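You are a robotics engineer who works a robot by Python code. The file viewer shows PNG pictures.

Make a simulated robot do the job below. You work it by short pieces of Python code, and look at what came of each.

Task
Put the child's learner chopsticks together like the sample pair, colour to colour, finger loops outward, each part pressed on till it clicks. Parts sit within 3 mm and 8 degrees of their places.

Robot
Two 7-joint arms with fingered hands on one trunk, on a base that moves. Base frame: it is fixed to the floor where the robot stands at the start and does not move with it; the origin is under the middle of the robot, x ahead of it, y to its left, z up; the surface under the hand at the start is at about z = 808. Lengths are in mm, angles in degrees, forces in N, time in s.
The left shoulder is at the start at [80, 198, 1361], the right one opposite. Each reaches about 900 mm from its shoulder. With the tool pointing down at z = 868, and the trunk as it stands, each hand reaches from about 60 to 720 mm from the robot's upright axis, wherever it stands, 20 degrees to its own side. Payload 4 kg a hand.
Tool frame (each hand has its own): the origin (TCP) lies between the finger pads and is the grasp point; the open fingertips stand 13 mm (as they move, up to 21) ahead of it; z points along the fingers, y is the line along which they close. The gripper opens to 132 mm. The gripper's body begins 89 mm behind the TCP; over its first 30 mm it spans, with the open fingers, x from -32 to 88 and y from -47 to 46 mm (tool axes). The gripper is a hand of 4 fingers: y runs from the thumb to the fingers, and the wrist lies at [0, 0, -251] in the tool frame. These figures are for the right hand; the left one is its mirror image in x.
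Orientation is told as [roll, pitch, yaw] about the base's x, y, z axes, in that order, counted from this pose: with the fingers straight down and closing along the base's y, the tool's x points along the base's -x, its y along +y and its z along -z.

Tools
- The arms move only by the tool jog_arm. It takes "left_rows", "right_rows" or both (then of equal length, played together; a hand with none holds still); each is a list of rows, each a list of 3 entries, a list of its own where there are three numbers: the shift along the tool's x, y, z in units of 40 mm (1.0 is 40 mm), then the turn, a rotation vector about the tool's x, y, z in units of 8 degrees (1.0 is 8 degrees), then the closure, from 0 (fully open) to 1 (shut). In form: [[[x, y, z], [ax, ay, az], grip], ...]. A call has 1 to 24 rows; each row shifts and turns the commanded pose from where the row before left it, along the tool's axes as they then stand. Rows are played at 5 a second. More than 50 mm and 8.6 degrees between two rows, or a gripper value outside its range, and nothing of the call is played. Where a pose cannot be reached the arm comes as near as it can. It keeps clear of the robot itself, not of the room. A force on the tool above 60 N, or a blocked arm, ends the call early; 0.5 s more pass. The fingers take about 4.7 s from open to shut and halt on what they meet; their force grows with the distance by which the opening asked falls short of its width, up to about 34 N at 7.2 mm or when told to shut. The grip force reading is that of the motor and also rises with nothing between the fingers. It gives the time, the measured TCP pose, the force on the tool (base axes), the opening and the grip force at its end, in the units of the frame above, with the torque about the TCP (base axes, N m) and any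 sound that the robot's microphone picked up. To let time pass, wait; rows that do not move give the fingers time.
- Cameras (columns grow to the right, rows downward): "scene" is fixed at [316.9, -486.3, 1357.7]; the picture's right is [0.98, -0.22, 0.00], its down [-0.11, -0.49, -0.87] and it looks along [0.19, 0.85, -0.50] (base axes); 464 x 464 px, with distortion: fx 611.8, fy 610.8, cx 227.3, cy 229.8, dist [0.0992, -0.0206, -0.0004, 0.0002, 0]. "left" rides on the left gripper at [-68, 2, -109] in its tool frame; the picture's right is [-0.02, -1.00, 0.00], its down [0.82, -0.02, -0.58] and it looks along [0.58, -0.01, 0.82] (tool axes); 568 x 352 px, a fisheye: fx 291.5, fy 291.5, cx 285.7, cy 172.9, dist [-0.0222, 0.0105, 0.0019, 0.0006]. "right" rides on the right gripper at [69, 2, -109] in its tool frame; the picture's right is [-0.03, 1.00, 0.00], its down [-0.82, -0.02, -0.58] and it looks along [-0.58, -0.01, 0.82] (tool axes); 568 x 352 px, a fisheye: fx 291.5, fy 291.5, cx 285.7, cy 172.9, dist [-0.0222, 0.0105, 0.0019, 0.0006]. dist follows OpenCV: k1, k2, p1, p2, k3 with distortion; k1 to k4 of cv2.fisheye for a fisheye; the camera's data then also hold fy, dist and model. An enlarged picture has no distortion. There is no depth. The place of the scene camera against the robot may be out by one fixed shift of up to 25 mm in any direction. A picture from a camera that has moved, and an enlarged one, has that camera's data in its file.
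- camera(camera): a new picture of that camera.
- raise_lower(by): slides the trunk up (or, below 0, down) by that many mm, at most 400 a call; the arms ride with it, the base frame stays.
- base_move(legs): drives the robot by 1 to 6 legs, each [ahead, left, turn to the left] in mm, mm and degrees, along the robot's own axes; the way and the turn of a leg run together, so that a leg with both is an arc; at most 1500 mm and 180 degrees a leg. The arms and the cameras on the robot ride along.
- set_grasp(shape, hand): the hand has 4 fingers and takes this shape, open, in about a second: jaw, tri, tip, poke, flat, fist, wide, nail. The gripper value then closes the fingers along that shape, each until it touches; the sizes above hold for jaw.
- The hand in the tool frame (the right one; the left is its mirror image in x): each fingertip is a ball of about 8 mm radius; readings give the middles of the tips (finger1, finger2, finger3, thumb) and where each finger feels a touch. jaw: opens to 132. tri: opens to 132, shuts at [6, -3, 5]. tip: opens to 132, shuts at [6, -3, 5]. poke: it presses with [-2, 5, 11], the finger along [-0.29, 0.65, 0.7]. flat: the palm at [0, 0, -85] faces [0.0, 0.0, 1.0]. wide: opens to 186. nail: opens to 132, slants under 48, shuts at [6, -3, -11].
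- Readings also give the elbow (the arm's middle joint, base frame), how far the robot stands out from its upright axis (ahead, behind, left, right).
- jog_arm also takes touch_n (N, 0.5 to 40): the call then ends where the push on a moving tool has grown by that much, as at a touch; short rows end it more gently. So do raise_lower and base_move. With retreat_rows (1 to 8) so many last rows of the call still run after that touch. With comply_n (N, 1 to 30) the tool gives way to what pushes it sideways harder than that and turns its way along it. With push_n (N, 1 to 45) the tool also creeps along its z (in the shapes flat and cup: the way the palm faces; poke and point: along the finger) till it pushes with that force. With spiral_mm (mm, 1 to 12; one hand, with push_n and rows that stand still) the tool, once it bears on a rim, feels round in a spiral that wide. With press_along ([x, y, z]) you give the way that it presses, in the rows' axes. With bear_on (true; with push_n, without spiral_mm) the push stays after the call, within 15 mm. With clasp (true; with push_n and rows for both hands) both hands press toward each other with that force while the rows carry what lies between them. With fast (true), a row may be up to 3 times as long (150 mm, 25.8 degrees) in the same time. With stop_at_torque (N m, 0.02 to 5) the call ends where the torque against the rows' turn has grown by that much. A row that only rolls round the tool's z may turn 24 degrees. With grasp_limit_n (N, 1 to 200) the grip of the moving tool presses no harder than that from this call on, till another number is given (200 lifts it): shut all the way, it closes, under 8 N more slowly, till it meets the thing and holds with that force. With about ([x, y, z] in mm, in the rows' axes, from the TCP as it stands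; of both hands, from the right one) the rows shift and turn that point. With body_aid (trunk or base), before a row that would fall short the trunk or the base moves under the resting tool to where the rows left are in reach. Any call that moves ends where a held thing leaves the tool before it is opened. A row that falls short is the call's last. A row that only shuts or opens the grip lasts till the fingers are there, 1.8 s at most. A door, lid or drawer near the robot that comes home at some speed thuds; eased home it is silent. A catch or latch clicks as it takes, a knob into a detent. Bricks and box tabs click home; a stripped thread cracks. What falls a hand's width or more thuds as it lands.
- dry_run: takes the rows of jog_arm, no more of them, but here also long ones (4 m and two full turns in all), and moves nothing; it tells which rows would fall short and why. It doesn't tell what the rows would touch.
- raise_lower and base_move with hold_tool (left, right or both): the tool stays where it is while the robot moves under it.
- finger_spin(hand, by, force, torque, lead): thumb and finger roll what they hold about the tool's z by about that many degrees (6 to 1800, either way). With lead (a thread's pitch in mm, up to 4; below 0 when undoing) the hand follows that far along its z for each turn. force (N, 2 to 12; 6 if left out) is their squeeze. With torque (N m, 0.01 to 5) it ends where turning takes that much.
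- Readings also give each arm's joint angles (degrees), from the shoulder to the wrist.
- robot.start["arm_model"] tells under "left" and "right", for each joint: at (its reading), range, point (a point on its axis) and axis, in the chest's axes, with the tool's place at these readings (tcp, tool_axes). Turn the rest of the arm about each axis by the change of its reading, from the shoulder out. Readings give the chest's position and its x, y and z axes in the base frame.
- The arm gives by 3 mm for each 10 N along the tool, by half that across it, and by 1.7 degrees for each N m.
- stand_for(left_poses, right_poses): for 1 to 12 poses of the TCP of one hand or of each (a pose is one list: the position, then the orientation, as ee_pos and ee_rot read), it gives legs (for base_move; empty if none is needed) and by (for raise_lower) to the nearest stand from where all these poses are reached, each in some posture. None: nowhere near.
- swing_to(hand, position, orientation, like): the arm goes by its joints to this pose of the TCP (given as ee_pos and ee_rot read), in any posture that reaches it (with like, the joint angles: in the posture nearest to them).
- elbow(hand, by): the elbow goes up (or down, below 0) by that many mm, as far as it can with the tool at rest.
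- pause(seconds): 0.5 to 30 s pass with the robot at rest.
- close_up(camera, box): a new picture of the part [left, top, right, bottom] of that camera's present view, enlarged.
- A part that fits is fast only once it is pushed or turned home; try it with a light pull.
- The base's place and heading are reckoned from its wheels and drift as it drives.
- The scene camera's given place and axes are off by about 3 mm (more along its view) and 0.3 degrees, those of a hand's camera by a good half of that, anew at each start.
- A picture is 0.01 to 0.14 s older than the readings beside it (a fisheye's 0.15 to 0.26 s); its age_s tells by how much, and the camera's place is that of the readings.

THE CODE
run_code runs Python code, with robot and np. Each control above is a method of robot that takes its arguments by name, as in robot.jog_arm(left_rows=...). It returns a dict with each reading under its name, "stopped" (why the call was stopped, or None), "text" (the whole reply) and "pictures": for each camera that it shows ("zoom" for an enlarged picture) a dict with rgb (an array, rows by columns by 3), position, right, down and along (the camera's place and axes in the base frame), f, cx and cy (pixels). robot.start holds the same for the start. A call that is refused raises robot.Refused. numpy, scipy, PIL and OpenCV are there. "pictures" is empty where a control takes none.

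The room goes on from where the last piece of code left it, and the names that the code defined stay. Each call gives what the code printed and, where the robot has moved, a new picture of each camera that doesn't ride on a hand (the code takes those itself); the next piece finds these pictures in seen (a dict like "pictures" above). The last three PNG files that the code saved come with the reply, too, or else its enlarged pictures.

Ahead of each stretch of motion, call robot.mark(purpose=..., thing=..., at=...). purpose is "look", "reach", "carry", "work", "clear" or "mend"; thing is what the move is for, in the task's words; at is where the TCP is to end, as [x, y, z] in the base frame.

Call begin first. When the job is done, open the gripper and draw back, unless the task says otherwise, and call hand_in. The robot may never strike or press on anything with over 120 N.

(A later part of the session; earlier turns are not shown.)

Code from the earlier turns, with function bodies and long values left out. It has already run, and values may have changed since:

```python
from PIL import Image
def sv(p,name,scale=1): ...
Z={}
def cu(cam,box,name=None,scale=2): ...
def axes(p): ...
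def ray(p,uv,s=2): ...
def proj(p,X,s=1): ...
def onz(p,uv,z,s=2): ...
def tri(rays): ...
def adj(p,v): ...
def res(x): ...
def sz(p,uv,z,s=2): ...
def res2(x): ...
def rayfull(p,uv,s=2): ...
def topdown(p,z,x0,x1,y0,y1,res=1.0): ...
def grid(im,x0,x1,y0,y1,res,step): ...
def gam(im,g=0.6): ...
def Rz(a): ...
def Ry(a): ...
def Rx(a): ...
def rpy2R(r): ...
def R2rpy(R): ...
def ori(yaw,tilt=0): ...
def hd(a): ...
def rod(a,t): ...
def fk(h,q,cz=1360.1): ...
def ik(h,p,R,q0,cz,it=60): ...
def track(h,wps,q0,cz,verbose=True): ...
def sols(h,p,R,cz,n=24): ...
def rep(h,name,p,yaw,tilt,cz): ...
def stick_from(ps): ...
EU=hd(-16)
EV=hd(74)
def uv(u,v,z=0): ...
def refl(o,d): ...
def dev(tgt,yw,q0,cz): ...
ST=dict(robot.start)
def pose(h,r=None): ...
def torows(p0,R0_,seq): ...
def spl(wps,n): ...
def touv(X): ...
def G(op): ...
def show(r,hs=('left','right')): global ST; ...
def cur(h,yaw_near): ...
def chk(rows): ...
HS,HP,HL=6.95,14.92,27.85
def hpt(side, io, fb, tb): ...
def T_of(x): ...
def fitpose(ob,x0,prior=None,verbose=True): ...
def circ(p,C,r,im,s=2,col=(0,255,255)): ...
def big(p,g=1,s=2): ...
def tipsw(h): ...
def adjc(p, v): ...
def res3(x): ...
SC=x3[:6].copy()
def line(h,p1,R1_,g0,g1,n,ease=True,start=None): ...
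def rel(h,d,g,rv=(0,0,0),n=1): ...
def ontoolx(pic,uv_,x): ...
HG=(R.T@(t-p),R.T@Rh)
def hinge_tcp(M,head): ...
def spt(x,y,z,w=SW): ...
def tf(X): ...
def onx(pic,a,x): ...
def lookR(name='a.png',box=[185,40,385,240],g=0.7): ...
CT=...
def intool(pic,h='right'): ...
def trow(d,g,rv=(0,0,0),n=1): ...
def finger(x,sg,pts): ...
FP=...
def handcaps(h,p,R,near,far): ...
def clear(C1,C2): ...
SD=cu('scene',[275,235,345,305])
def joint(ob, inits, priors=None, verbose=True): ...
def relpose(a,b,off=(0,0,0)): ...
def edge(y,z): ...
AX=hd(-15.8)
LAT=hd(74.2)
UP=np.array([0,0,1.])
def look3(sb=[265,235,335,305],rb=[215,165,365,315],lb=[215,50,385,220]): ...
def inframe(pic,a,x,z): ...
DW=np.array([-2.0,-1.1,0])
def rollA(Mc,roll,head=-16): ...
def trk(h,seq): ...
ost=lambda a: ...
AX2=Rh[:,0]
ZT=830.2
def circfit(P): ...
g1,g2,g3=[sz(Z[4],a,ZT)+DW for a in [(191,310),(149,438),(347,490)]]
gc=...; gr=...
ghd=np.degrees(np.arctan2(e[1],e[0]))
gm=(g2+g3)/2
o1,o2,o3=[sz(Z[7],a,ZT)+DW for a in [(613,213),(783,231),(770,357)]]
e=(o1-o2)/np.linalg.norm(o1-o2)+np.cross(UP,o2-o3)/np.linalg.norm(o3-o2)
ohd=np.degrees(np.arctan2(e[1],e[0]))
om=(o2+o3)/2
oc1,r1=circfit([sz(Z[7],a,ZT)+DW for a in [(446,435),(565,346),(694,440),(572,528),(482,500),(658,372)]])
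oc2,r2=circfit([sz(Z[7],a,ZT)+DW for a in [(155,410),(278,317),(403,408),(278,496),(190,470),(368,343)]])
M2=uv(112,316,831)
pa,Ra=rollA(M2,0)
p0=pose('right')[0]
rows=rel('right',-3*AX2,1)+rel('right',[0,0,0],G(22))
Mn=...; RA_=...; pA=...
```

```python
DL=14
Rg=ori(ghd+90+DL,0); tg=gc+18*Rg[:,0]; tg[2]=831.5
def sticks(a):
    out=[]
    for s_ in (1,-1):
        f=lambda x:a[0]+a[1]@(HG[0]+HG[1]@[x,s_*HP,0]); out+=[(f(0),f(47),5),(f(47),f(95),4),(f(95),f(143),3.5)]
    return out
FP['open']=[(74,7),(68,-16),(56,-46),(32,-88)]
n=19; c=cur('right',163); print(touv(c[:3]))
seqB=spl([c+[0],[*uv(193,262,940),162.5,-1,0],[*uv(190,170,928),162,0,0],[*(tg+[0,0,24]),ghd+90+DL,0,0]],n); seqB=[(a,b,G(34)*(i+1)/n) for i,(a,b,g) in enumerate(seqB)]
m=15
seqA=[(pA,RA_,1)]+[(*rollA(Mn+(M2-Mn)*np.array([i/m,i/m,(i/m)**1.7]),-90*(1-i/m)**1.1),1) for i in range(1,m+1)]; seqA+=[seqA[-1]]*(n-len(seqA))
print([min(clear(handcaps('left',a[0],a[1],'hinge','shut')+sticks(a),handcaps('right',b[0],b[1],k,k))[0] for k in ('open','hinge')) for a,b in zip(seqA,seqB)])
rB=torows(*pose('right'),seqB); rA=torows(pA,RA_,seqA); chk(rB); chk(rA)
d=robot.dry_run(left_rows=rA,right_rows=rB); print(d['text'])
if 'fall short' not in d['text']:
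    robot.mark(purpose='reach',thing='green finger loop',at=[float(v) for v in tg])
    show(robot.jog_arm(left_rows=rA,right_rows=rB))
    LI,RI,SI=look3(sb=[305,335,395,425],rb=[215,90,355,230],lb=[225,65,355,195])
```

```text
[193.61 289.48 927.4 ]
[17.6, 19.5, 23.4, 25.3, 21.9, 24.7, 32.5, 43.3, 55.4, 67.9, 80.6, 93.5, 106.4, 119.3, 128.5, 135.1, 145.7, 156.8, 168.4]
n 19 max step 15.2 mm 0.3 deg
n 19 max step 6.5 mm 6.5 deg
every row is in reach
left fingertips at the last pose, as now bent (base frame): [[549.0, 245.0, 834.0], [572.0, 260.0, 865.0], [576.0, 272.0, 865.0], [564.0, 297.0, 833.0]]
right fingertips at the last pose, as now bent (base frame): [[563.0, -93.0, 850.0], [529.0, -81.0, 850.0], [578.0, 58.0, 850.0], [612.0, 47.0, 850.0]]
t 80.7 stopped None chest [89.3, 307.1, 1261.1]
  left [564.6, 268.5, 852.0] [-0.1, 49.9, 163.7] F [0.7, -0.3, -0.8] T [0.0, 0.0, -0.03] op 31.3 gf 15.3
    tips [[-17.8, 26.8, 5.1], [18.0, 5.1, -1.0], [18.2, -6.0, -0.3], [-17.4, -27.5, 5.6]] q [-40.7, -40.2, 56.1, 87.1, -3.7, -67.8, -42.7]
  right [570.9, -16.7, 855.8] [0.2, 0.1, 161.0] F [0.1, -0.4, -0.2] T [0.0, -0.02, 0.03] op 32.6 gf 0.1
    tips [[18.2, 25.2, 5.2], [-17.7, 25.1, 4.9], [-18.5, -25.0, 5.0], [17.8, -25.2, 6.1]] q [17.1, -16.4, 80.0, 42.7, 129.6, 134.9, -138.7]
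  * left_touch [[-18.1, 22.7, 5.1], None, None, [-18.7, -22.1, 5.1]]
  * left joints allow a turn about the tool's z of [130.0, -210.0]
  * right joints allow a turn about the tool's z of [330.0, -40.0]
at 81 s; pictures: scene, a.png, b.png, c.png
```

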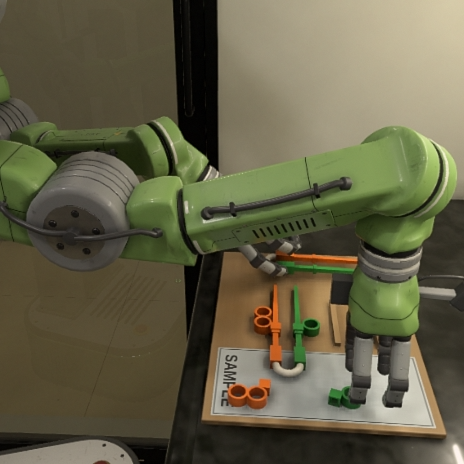

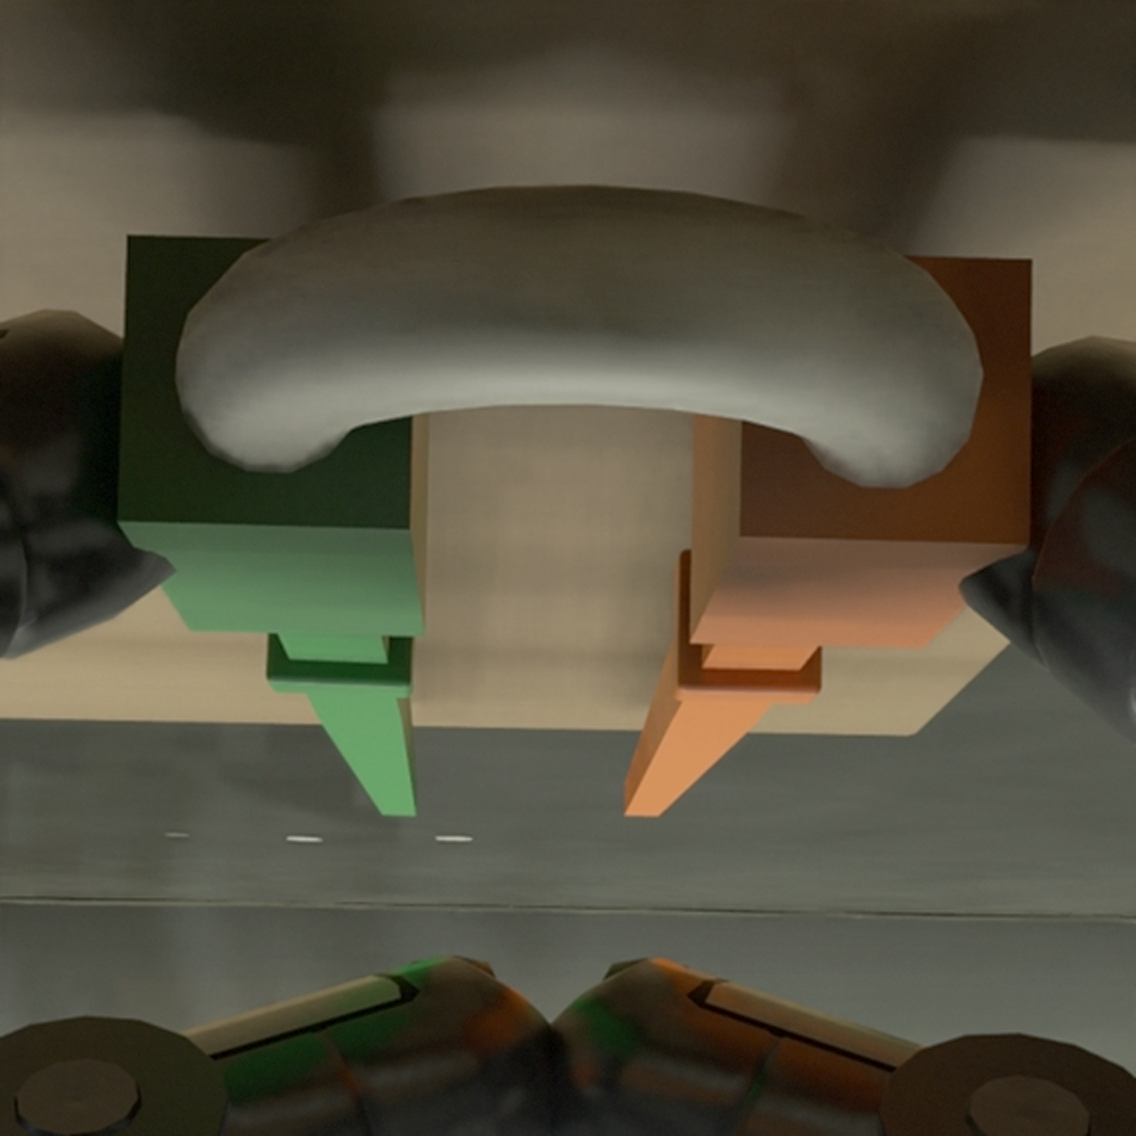

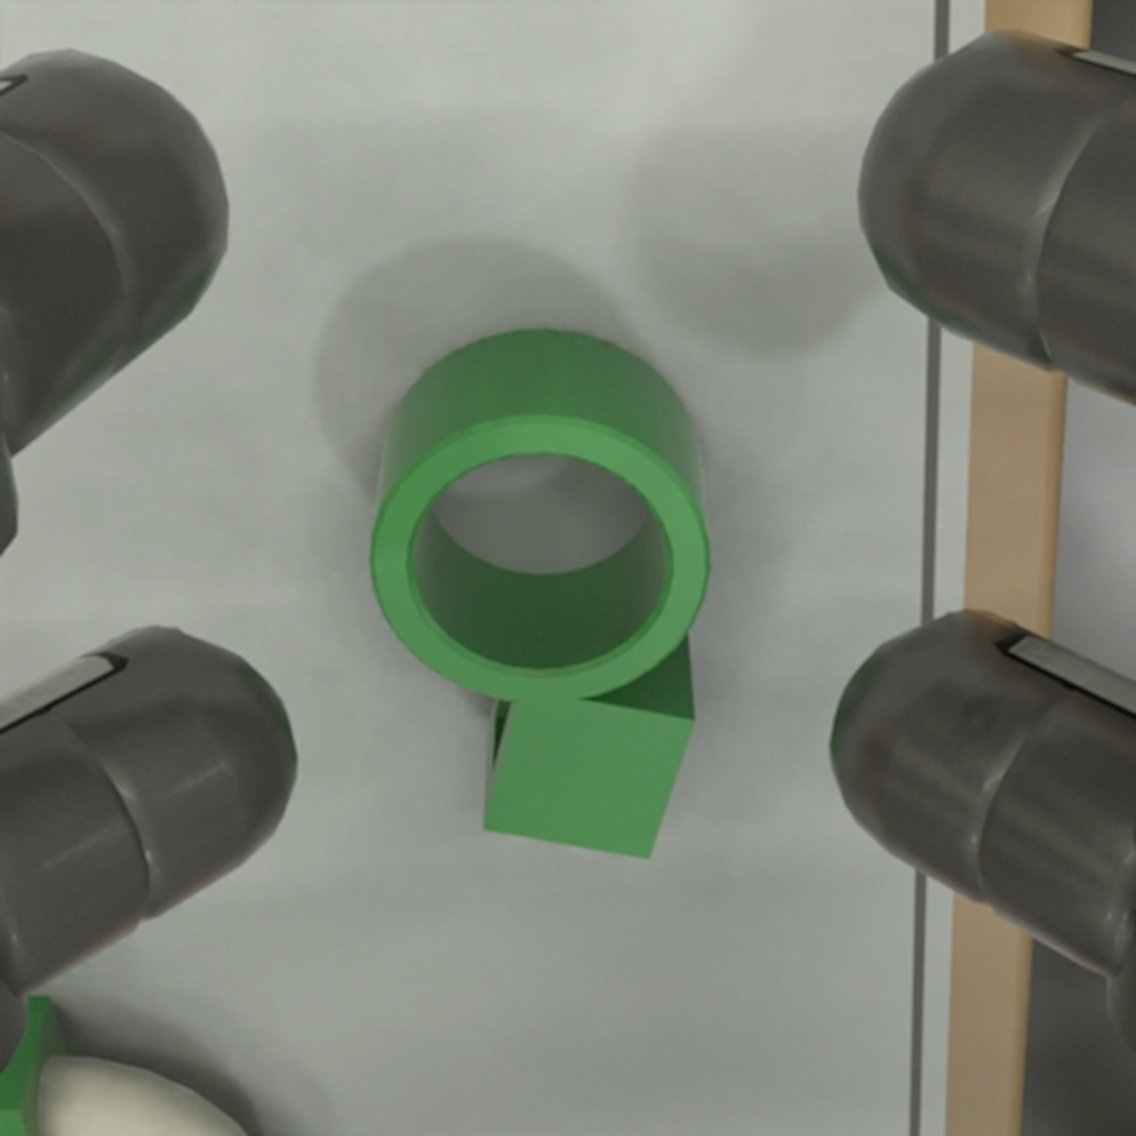

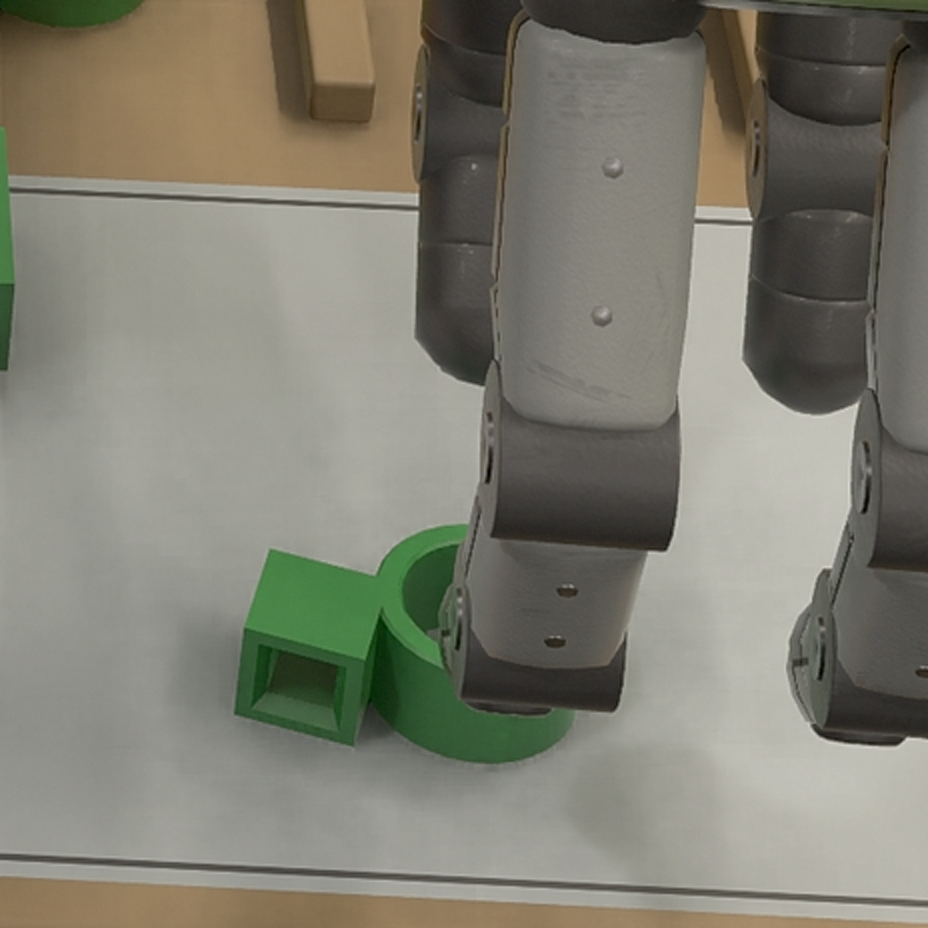

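```python
TI=intool(RI)
fa=[onz(TI,a,5.2) for a in [(298,757),(830,745),(229,212),(858,192)]]; print(fa)
ring=[(407,560),(672,560),(540,449),(540,674),(445,481),(634,480),(447,640),(634,640)]
def ringfit(T,ring,z0,r0=9.3):
    for it in range(4):
        c,r_=circfit([onz(T,a,z0) for a in ring]); c[2]=z0; z0=(z0-T['position'][2])*r0/r_+T['position'][2]
    return c
print('by size',ringfit(TI,ring,25))
for z_ in (24,26):
    c_,r_=circfit([onz(TI,a,z_) for a in ring]); S_=[onz(TI,a,z_) for a in [(485,829),(650,858),(693,719)]]
    print(z_,c_,r_,np.linalg.norm(S_[0]-S_[1]),np.linalg.norm(S_[2]-S_[1]),np.linalg.norm(onz(TI,(369,560),z_+0.5)-onz(TI,(712,560),z_+0.5)),np.degrees(np.arctan2(*(S_[0]-S_[1])[[1,0]])))
```

```text
[array([-18.76, -16.92,   5.2 ]), array([-18.71,  17.09,   5.2 ]), array([ 18.57, -17.06,   5.2 ]), array([18.82, 17.11,  5.2 ])]
by size [-16.27  -1.55  23.56]
24 [-16.55  -1.56 830.2 ] 9.330488840033464 12.978769016708 13.62687822917672 24.130797184198457 -75.64270028883982
26 [-17.82  -1.63 830.2 ] 9.470586270064016 13.173645428370286 13.83148601039559 24.491766476407854 -75.64270028883982
at 81 s; pictures: none, as the robot has not moved
```

```python
CT['right']=(np.array([65.7,2.8,-106.5]),CT['right'][1])
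rows=trow([-0.5,-1.6,18],G(34),n=3)+trow([0,0,9],G(34),n=5)
show(robot.jog_arm(right_rows=rows,touch_n=2.5),['right'])
RI2=lookR('a.png',[205,95,365,255])
if ST['right_ee_pos'][2]<833.5:
    show(robot.jog_arm(right_rows=trow([0,0,0],G(21))+trow([0,0,0],1.0)),['right'])
    RI3=lookR('b.png',[205,95,365,255])
cu('scene',[305,345,395,435],'c.png')
```

```text
t 83.1 stopped stopped in row 8 (right hand): the force on the tool changed by as much as was asked; the commanded pose now lies on the row's line, as far along as the tool got chest [89.2, 307.1, 1261.1]
  right [570.8, -15.8, 829.7] [0.2, 0.1, 161.0] F [-0.2, -0.3, 0.3] T [0.0, 0.0, 0.01] op 32.7 gf 0.1
    tips [[18.2, 25.2, 5.2], [-17.7, 25.1, 4.9], [-18.5, -25.0, 5.0], [17.8, -25.2, 6.1]] q [16.9, -15.9, 75.5, 44.3, 132.5, 130.5, -135.5]
  * left_touch [[-17.9, 22.1, 5.3], None, None, [-18.1, -21.3, 5.6]]
  * right joints allow a turn about the tool's z of [330.0, -40.0]
  * stopped in row 8 (right hand) the force on the tool changed by as much as was asked; the commanded pose now lies on the row's line, as far along as the tool got
t 85.4 stopped None chest [89.2, 307.1, 1261.1]
  right [570.7, -15.8, 829.7] [0.2, 0.1, 161.0] F [0.5, 0.0, -0.2] T [-0.05, 0.02, -0.02] op 5.1 gf 34.1
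    tips [[18.9, 6.0, 5.3], [-18.5, 16.4, 4.3], [-18.4, -17.3, 4.1], [18.8, -3.5, 3.9]] q [16.9, -15.9, 75.5, 44.3, 132.5, 130.5, -135.5]
  * left_mean force [0.08, -0.02, -0.17]
  * left_touch [[-17.4, 22.1, 4.8], None, None, [-18.1, -21.7, 5.1]]
  * right_mean force [0.18, 0.09, 0.29]
  * right_touch [None, [-18.0, 12.6, 4.7], [-19.7, -12.0, 4.2], None]
  * right joints allow a turn about the tool's z of [330.0, -40.0]
at 86 s; pictures: scene, a.png, b.png, c.png
```

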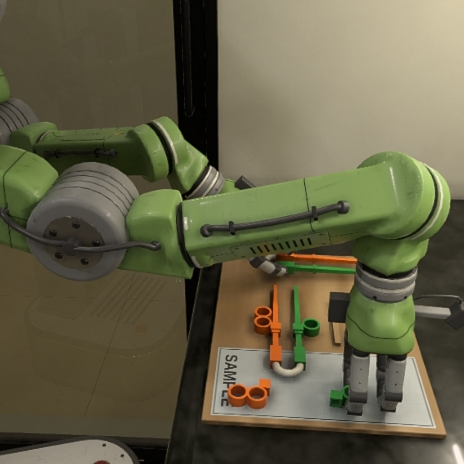

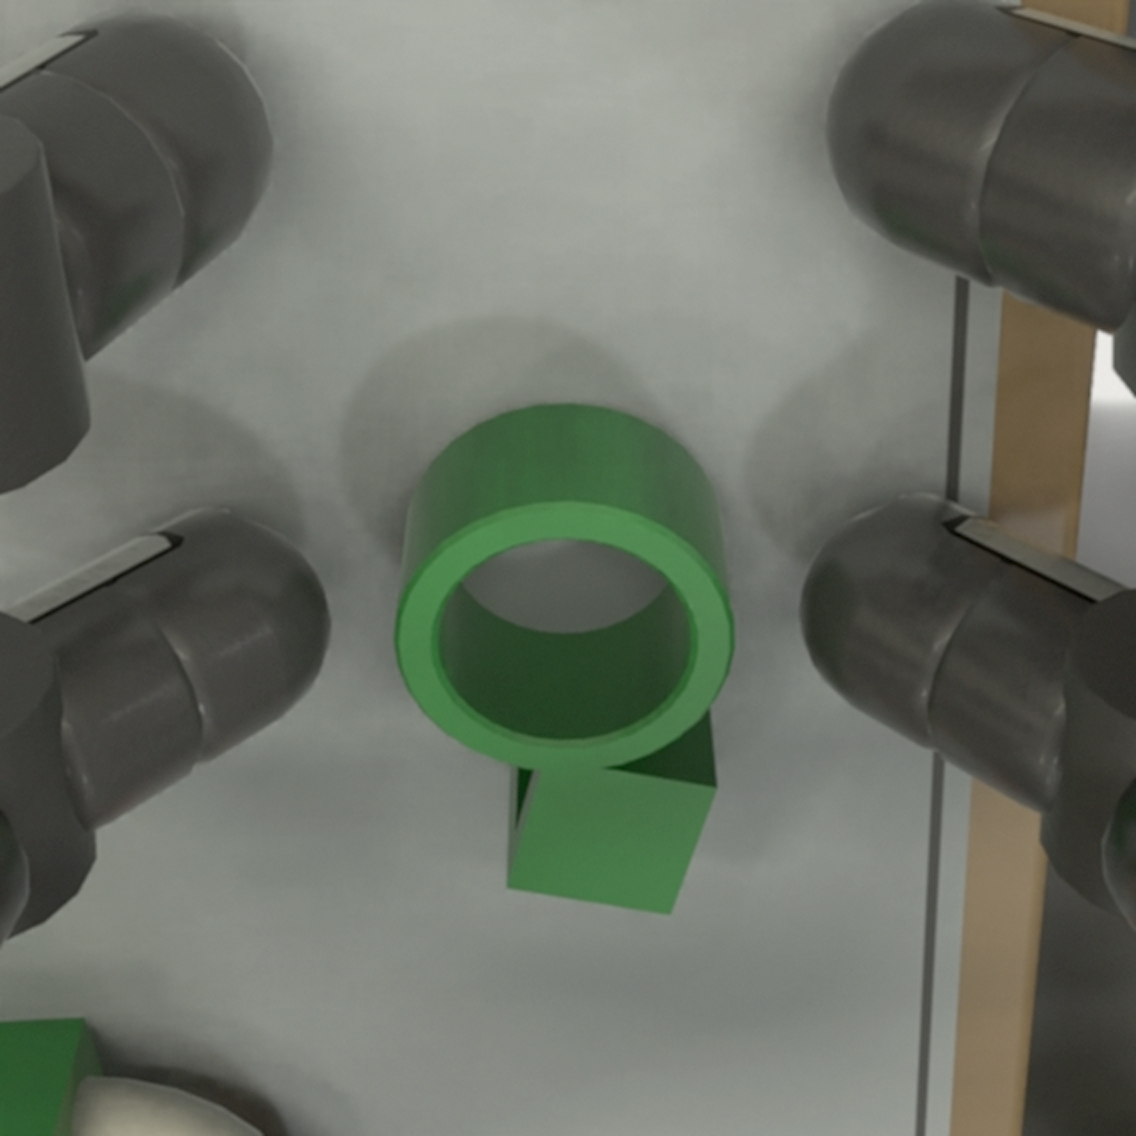

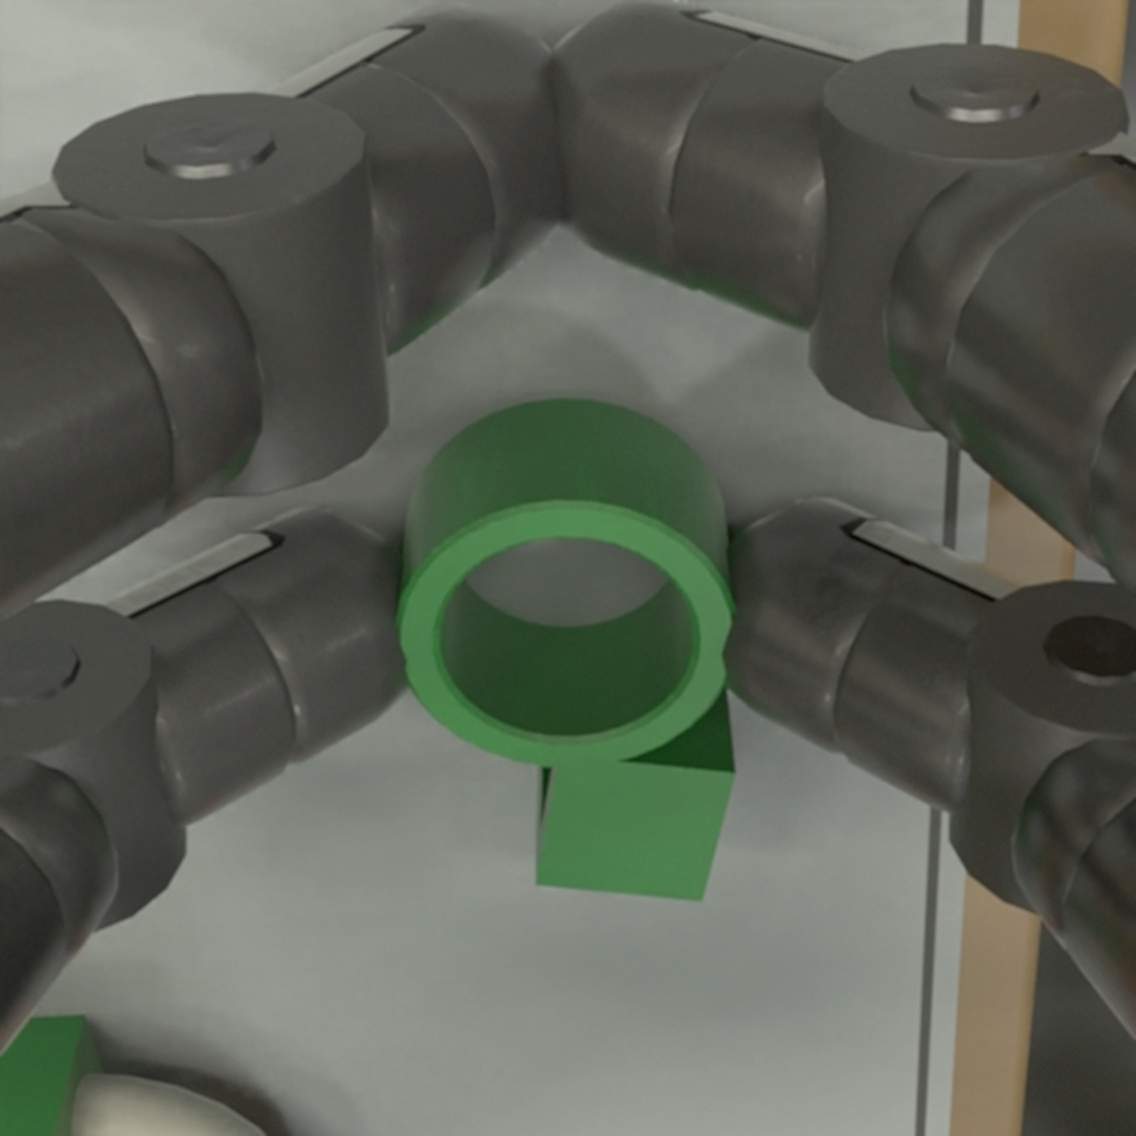

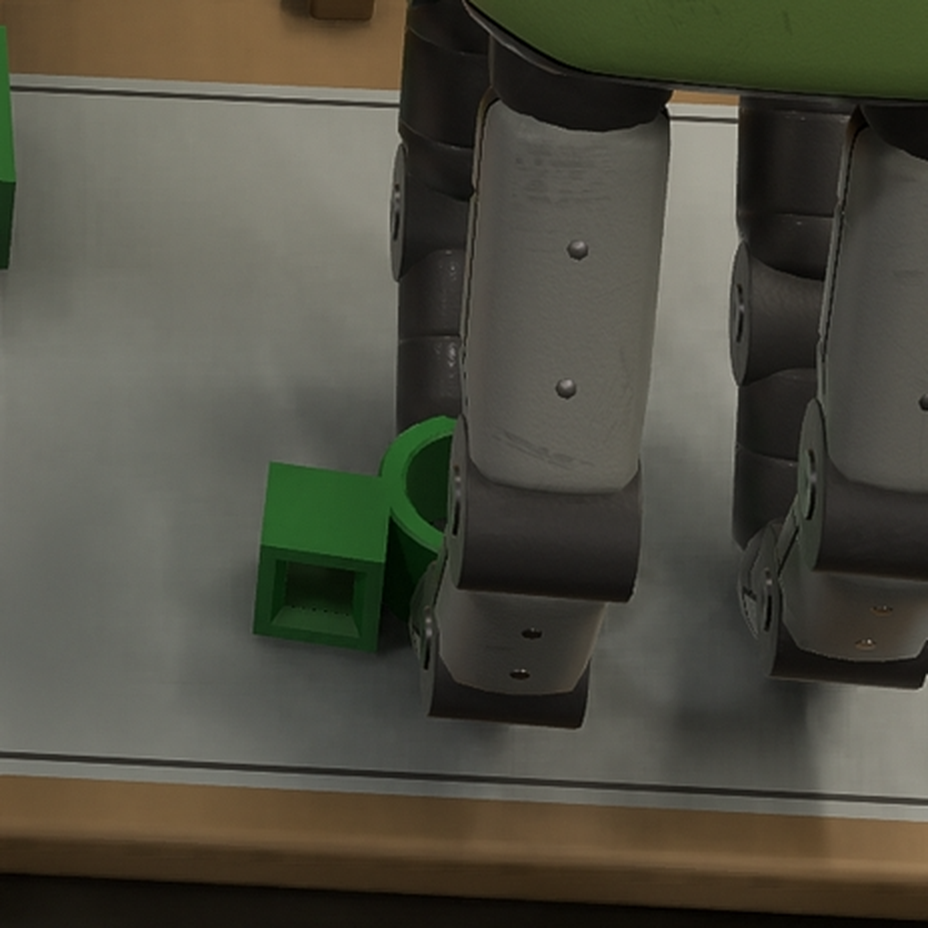

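```python
robot.mark(purpose='carry',thing='green finger loop',at=[float(v) for v in uv(283,266,836)])
show(robot.jog_arm(right_rows=rel('right',[0,0,30],1.0,n=3)),['right'])
LI4,RI4,SI4=look3(sb=[315,335,385,405],rb=[205,95,365,255],lb=[225,65,355,195])
```

```text
t 86.6 stopped None chest [89.1, 307.1, 1261.1]
  right [570.6, -15.8, 861.9] [0.2, 0.1, 161.0] F [0.2, 0.8, 0.0] T [-0.01, 0.03, 0.02] op 11.9 gf 13.7
    tips [[18.5, 6.8, 3.6], [-18.2, 18.0, 5.1], [-18.6, -18.8, 4.6], [17.7, -6.8, 4.1]] q [16.9, -16.4, 80.8, 42.6, 128.9, 135.8, -139.1]
  * left_touch [[-18.5, 22.1, 5.0], None, None, [-17.7, -22.7, 4.5]]
  * right_touch [None, [-17.6, 12.0, 5.1], [-18.6, -12.0, 5.5], None]
  * right joints allow a turn about the tool's z of [330.0, -40.0]
at 88 s; pictures: scene, a.png, b.png, c.png
```

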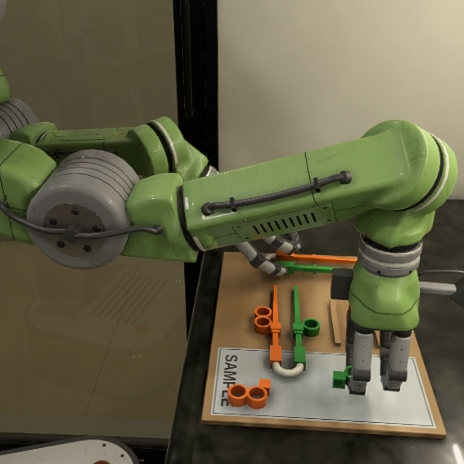

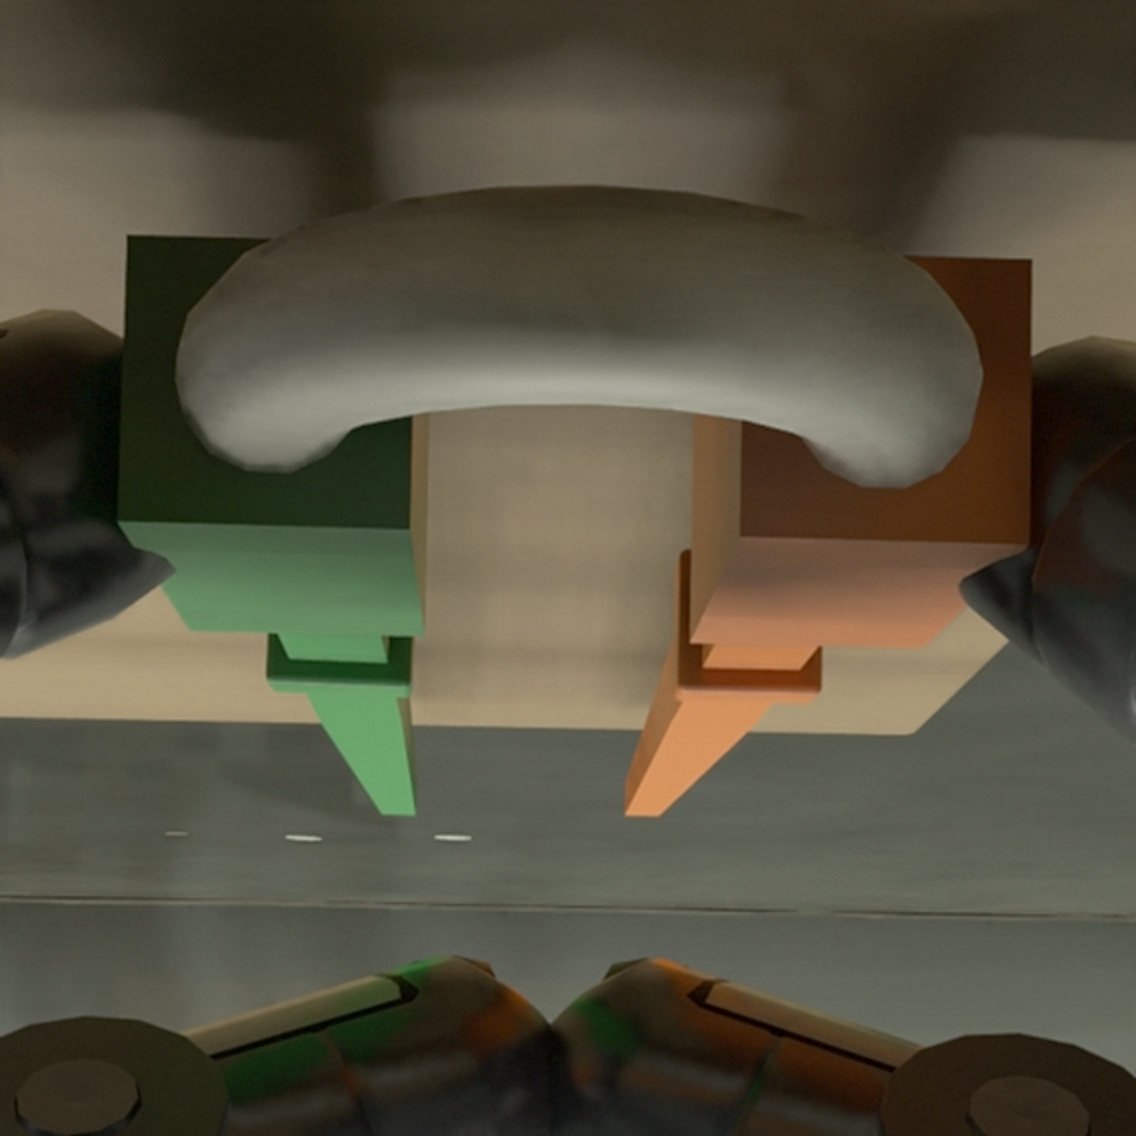

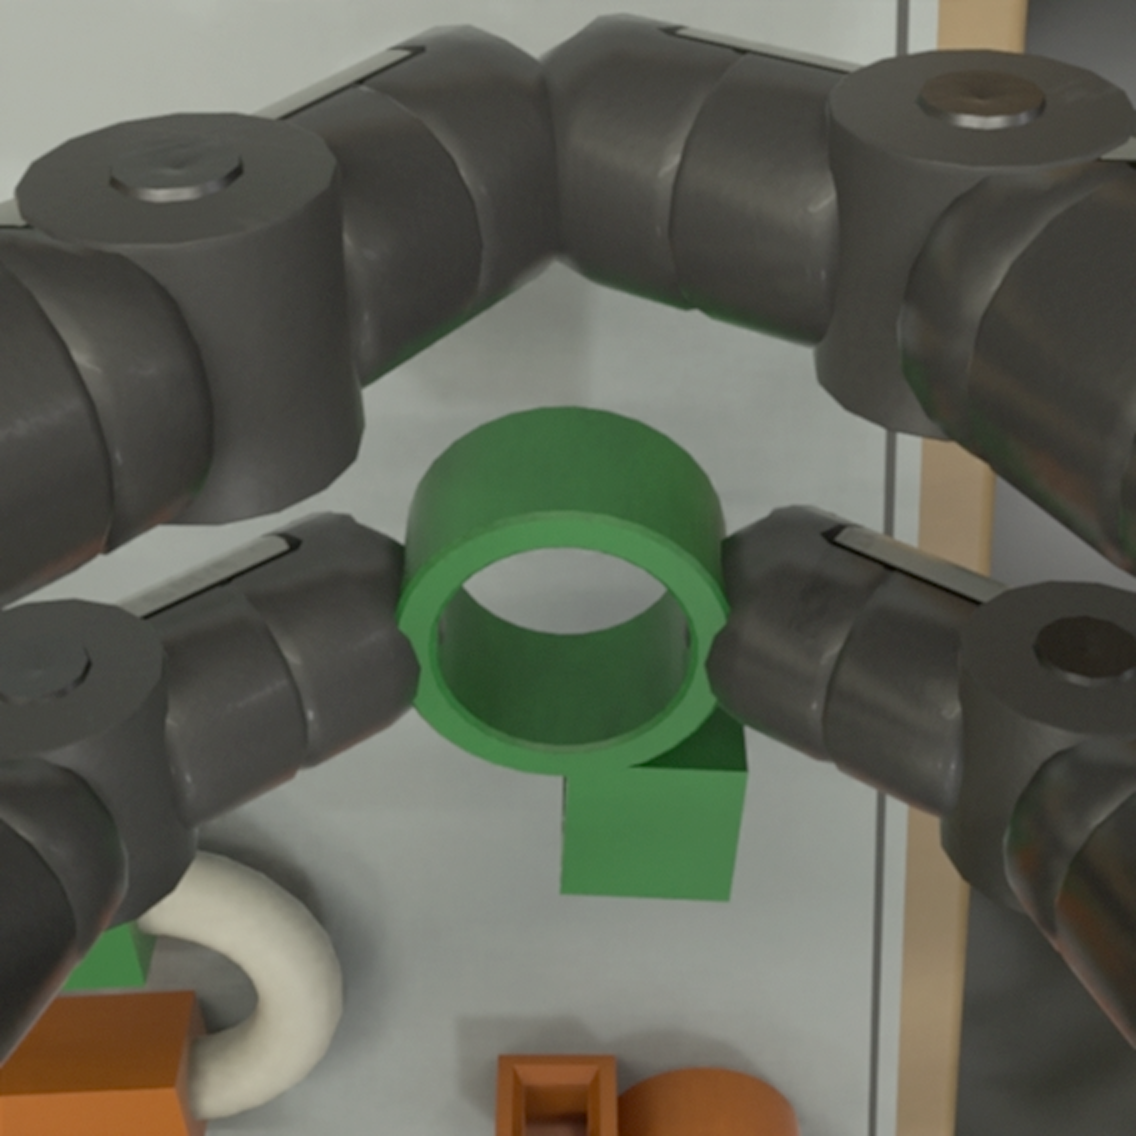

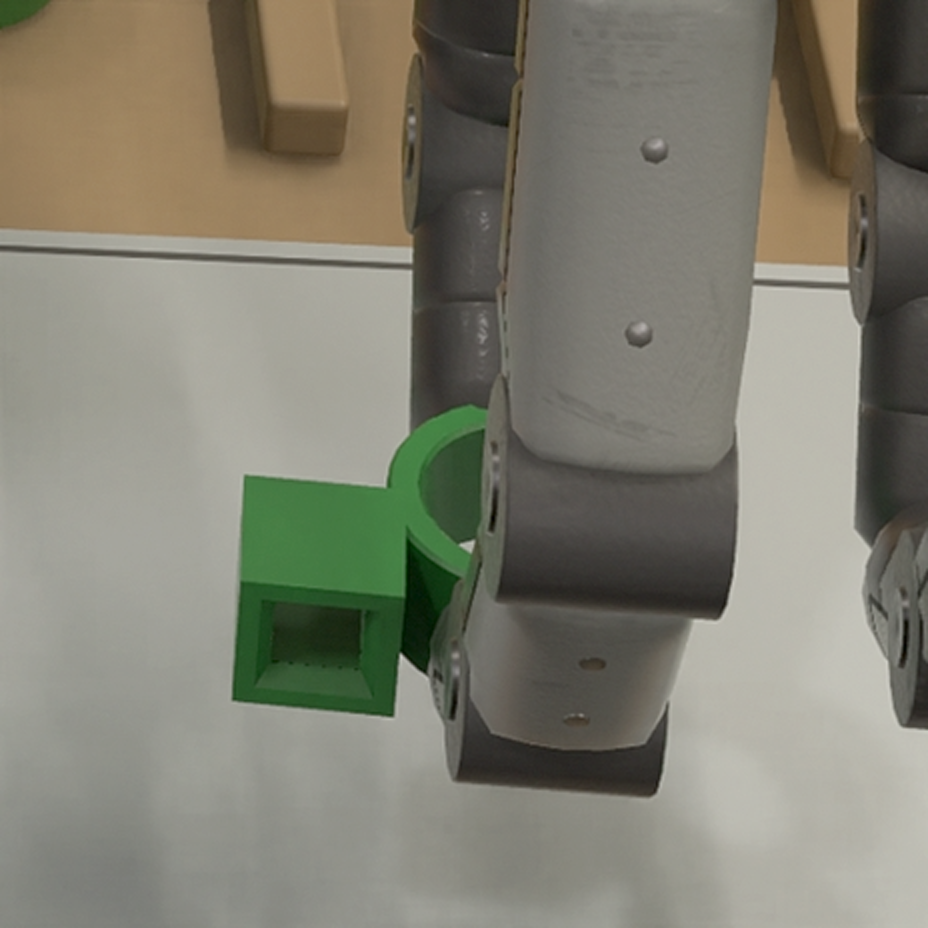

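```python
RI5=lookR('b.png',[205,95,365,255])
RI6=lookR('a.png',[140,100,430,352])
LI6=cu('left',[150,60,420,300]); Image.fromarray(big(LI6,0.6)).save('c.png')
```

```text
at 91 s; pictures: b.png, a.png, c.png
```

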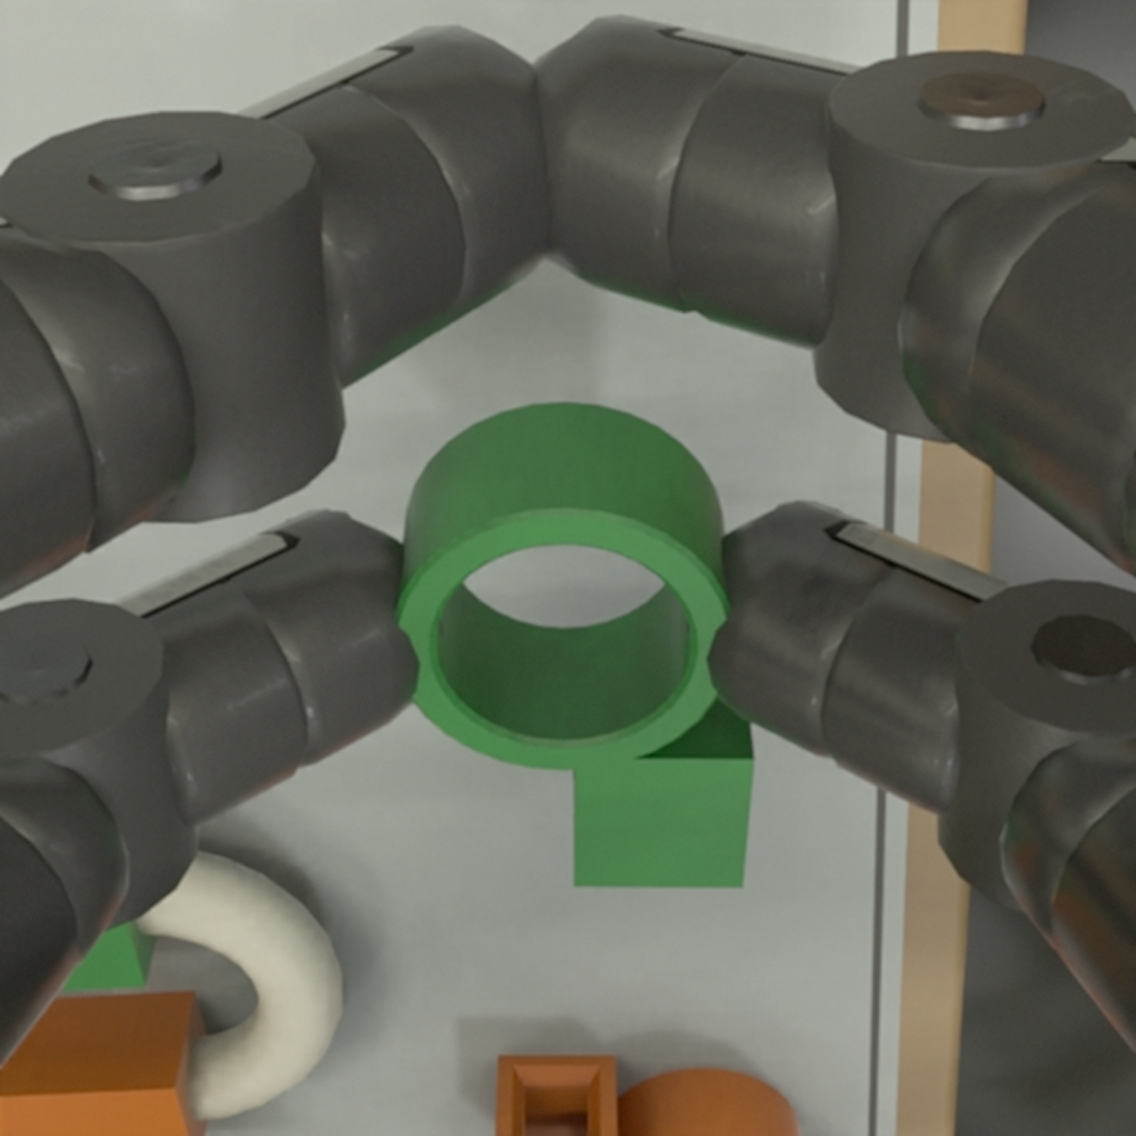

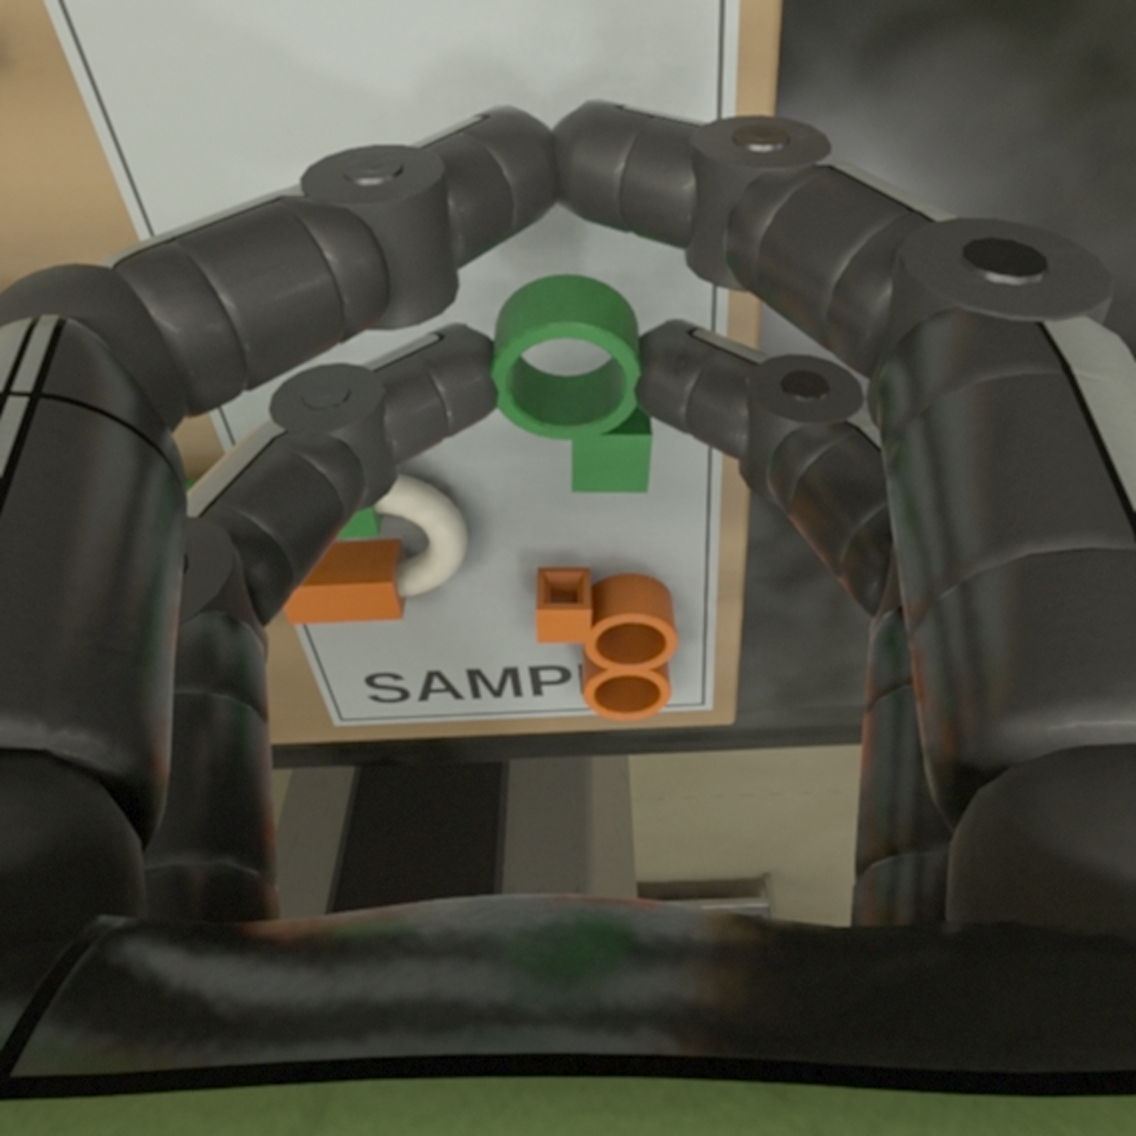

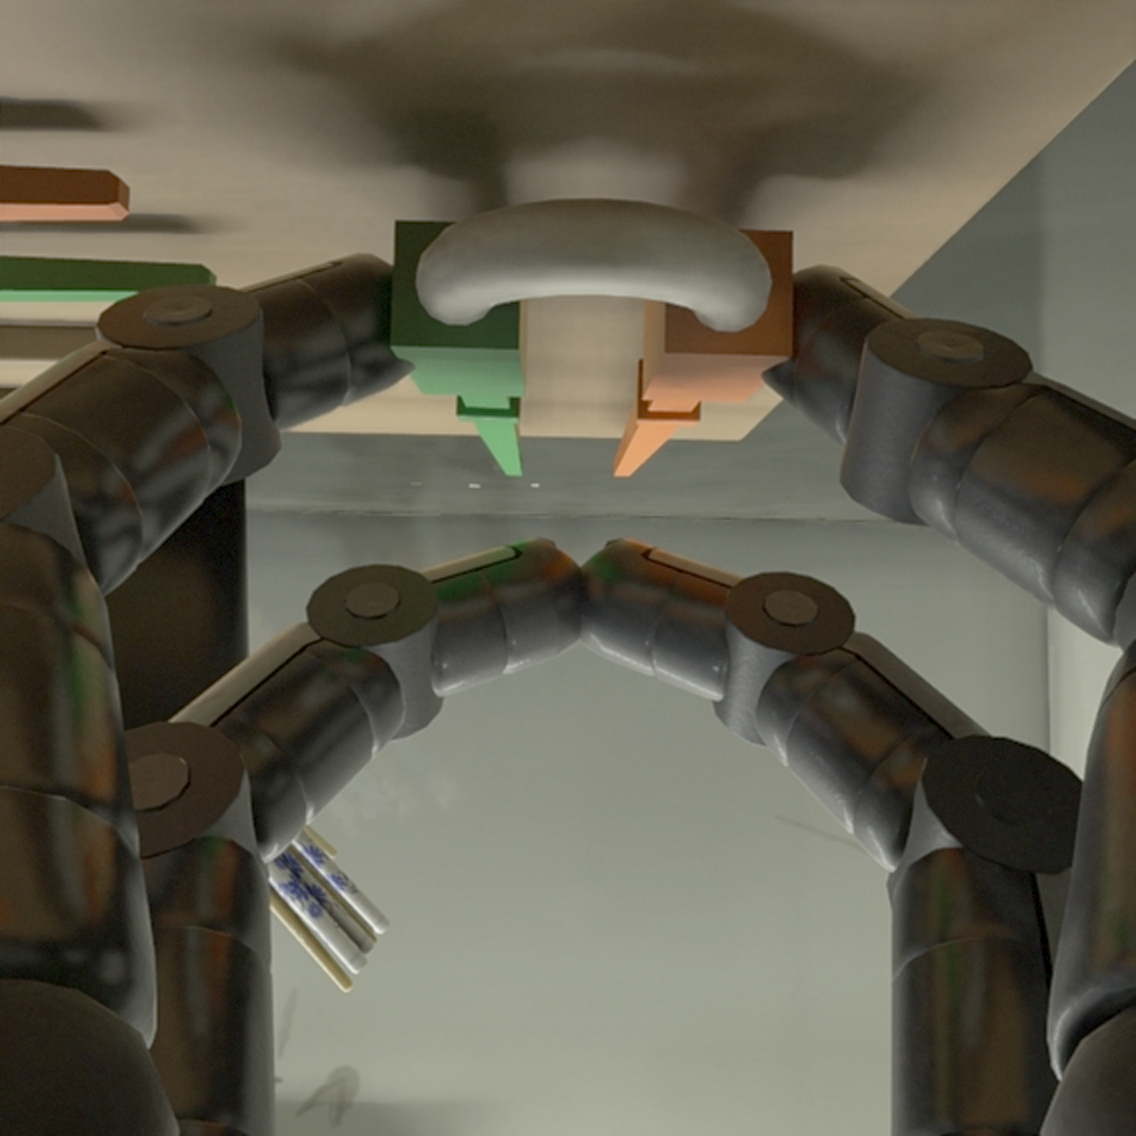

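```python
T6=intool(RI6)
def onX(T,a,x): o,d=ray(T,a); return o+d*(x-o[0])/d[0]
print('B',[onX(T6,a,x_) for a,x_ in [((325,394),-8.7),((803,383),-8.7),((157,566),-8),((373,167),27.3),((761,136),27.3),((1003,258),28)]])
print('r distal',np.linalg.norm(onX(T6,(749,385),-9.5)-onX(T6,(863,392),-9.5))/2,'r mid',np.linalg.norm(onX(T6,(900,255),27)-onX(T6,(1112,280),27))/2)
T5=intool(RI5); S_=[onz(T5,a,0.0) for a in [(575,886),(742,887),(753,759)]]; print(S_,np.linalg.norm(S_[0]-S_[1]),np.linalg.norm(S_[2]-S_[1]),np.degrees(np.arctan2(*(S_[0]-S_[1])[[1,0]])))
ob=[(LI4,hpt(-1,1,1,-1),(128,235)),(LI4,hpt(-1,1,1,1),(119,520)),(LI4,hpt(-1,-1,1,1),(410,528)),(LI4,hpt(-1,1,0,1),(189,630)),(LI4,hpt(-1,-1,0,1),(423,636)),(LI4,hpt(1,1,1,-1),(1032,260)),(LI4,hpt(1,1,1,1),(1031,544)),(LI4,hpt(1,-1,1,1),(741,536)),(LI4,hpt(1,1,0,1),(924,649)),(LI4,hpt(1,-1,0,1),(691,642))]
xh=fitpose(ob,[*M2,0,0,-16]); th,Rh=T_of(xh); pA,RA_=pose('left')
def tipfit(pic,a,x):
    t,R=T_of(x); o,d=ray(pic,a); o=R.T@(o-t); d=R.T@d; X=o+d*(141.6-o[0])/d[0]; return X,t+R@(X-[0,0,2])
print('tips',tipfit(LI4,(400,816),xh),tipfit(LI4,(642,816),xh))
for a,x_ in [((372,600),8.7),((790,606),8.7),((160,783),8),((178,309),-27.3),((950,345),-27.3)]:
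    o,d=ray(LI6,a); o_=RA_.T@(o-pA); d_=RA_.T@d; X=o_+d_*(x_-o_[0])/d_[0]; X[0]+=9.3; print('A',X,Rh.T@(pA+RA_@X-th))
# scene check from the earlier picture
Sa=adj(SD,SC); c0=onz(Sa,(265,455),830.5); o,d=ray(Sa,(267,165)); X=o+d*((c0-o)@LAT-3)/(d@LAT); print('A distal disc (scene)',(X-c0)@AX,X[2]-c0[2]+6.95)
```

```text
B [array([ -8.7 , -32.65, -12.77]), array([ -8.7 ,  32.33, -12.56]), array([ -8.  , -43.88, -42.9 ]), array([ 27.3 , -19.17, -19.62]), array([ 27.3 ,  22.89, -13.87]), array([ 28.  ,  37.85, -42.72])]
r distal 7.5612499627440535 r mid 8.2518881037004
[array([-40.86,   0.27,   0.  ]), array([-41.31,  12.96,   0.  ]), array([-28.42,  13.45,   0.  ])] 12.697963299302181 12.89758428120495 -87.97075221218721
fit [575.38 266.53 830.95   0.2    1.7  -16.54] res mm [0.04 0.03 0.02 0.05 0.04 0.05 0.04 0.05 0.08 0.04]
tips (array([141.6 , -14.31,   2.16]), array([706.99, 212.52, 826.85])) (array([141.6 ,  14.54,   1.48]), array([715.18, 240.18, 826.27]))
A [ 18.    24.03 -11.39] [ -9.32 -25.12  41.96]
A [ 18.   -25.97 -11.04] [-9.32 24.87 41.61]
A [ 17.3   39.66 -40.59] [-32.55 -40.84  59.59]
A [-18.    40.42 -10.33] [-30.76 -41.71  13.14]
A [-18.   -35.74 -14.79] [-34.67  34.44  15.71]
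A distal disc (scene) -2.21115430049064 47.626435637306216
at 91 s; pictures: none, as the robot has not moved
```

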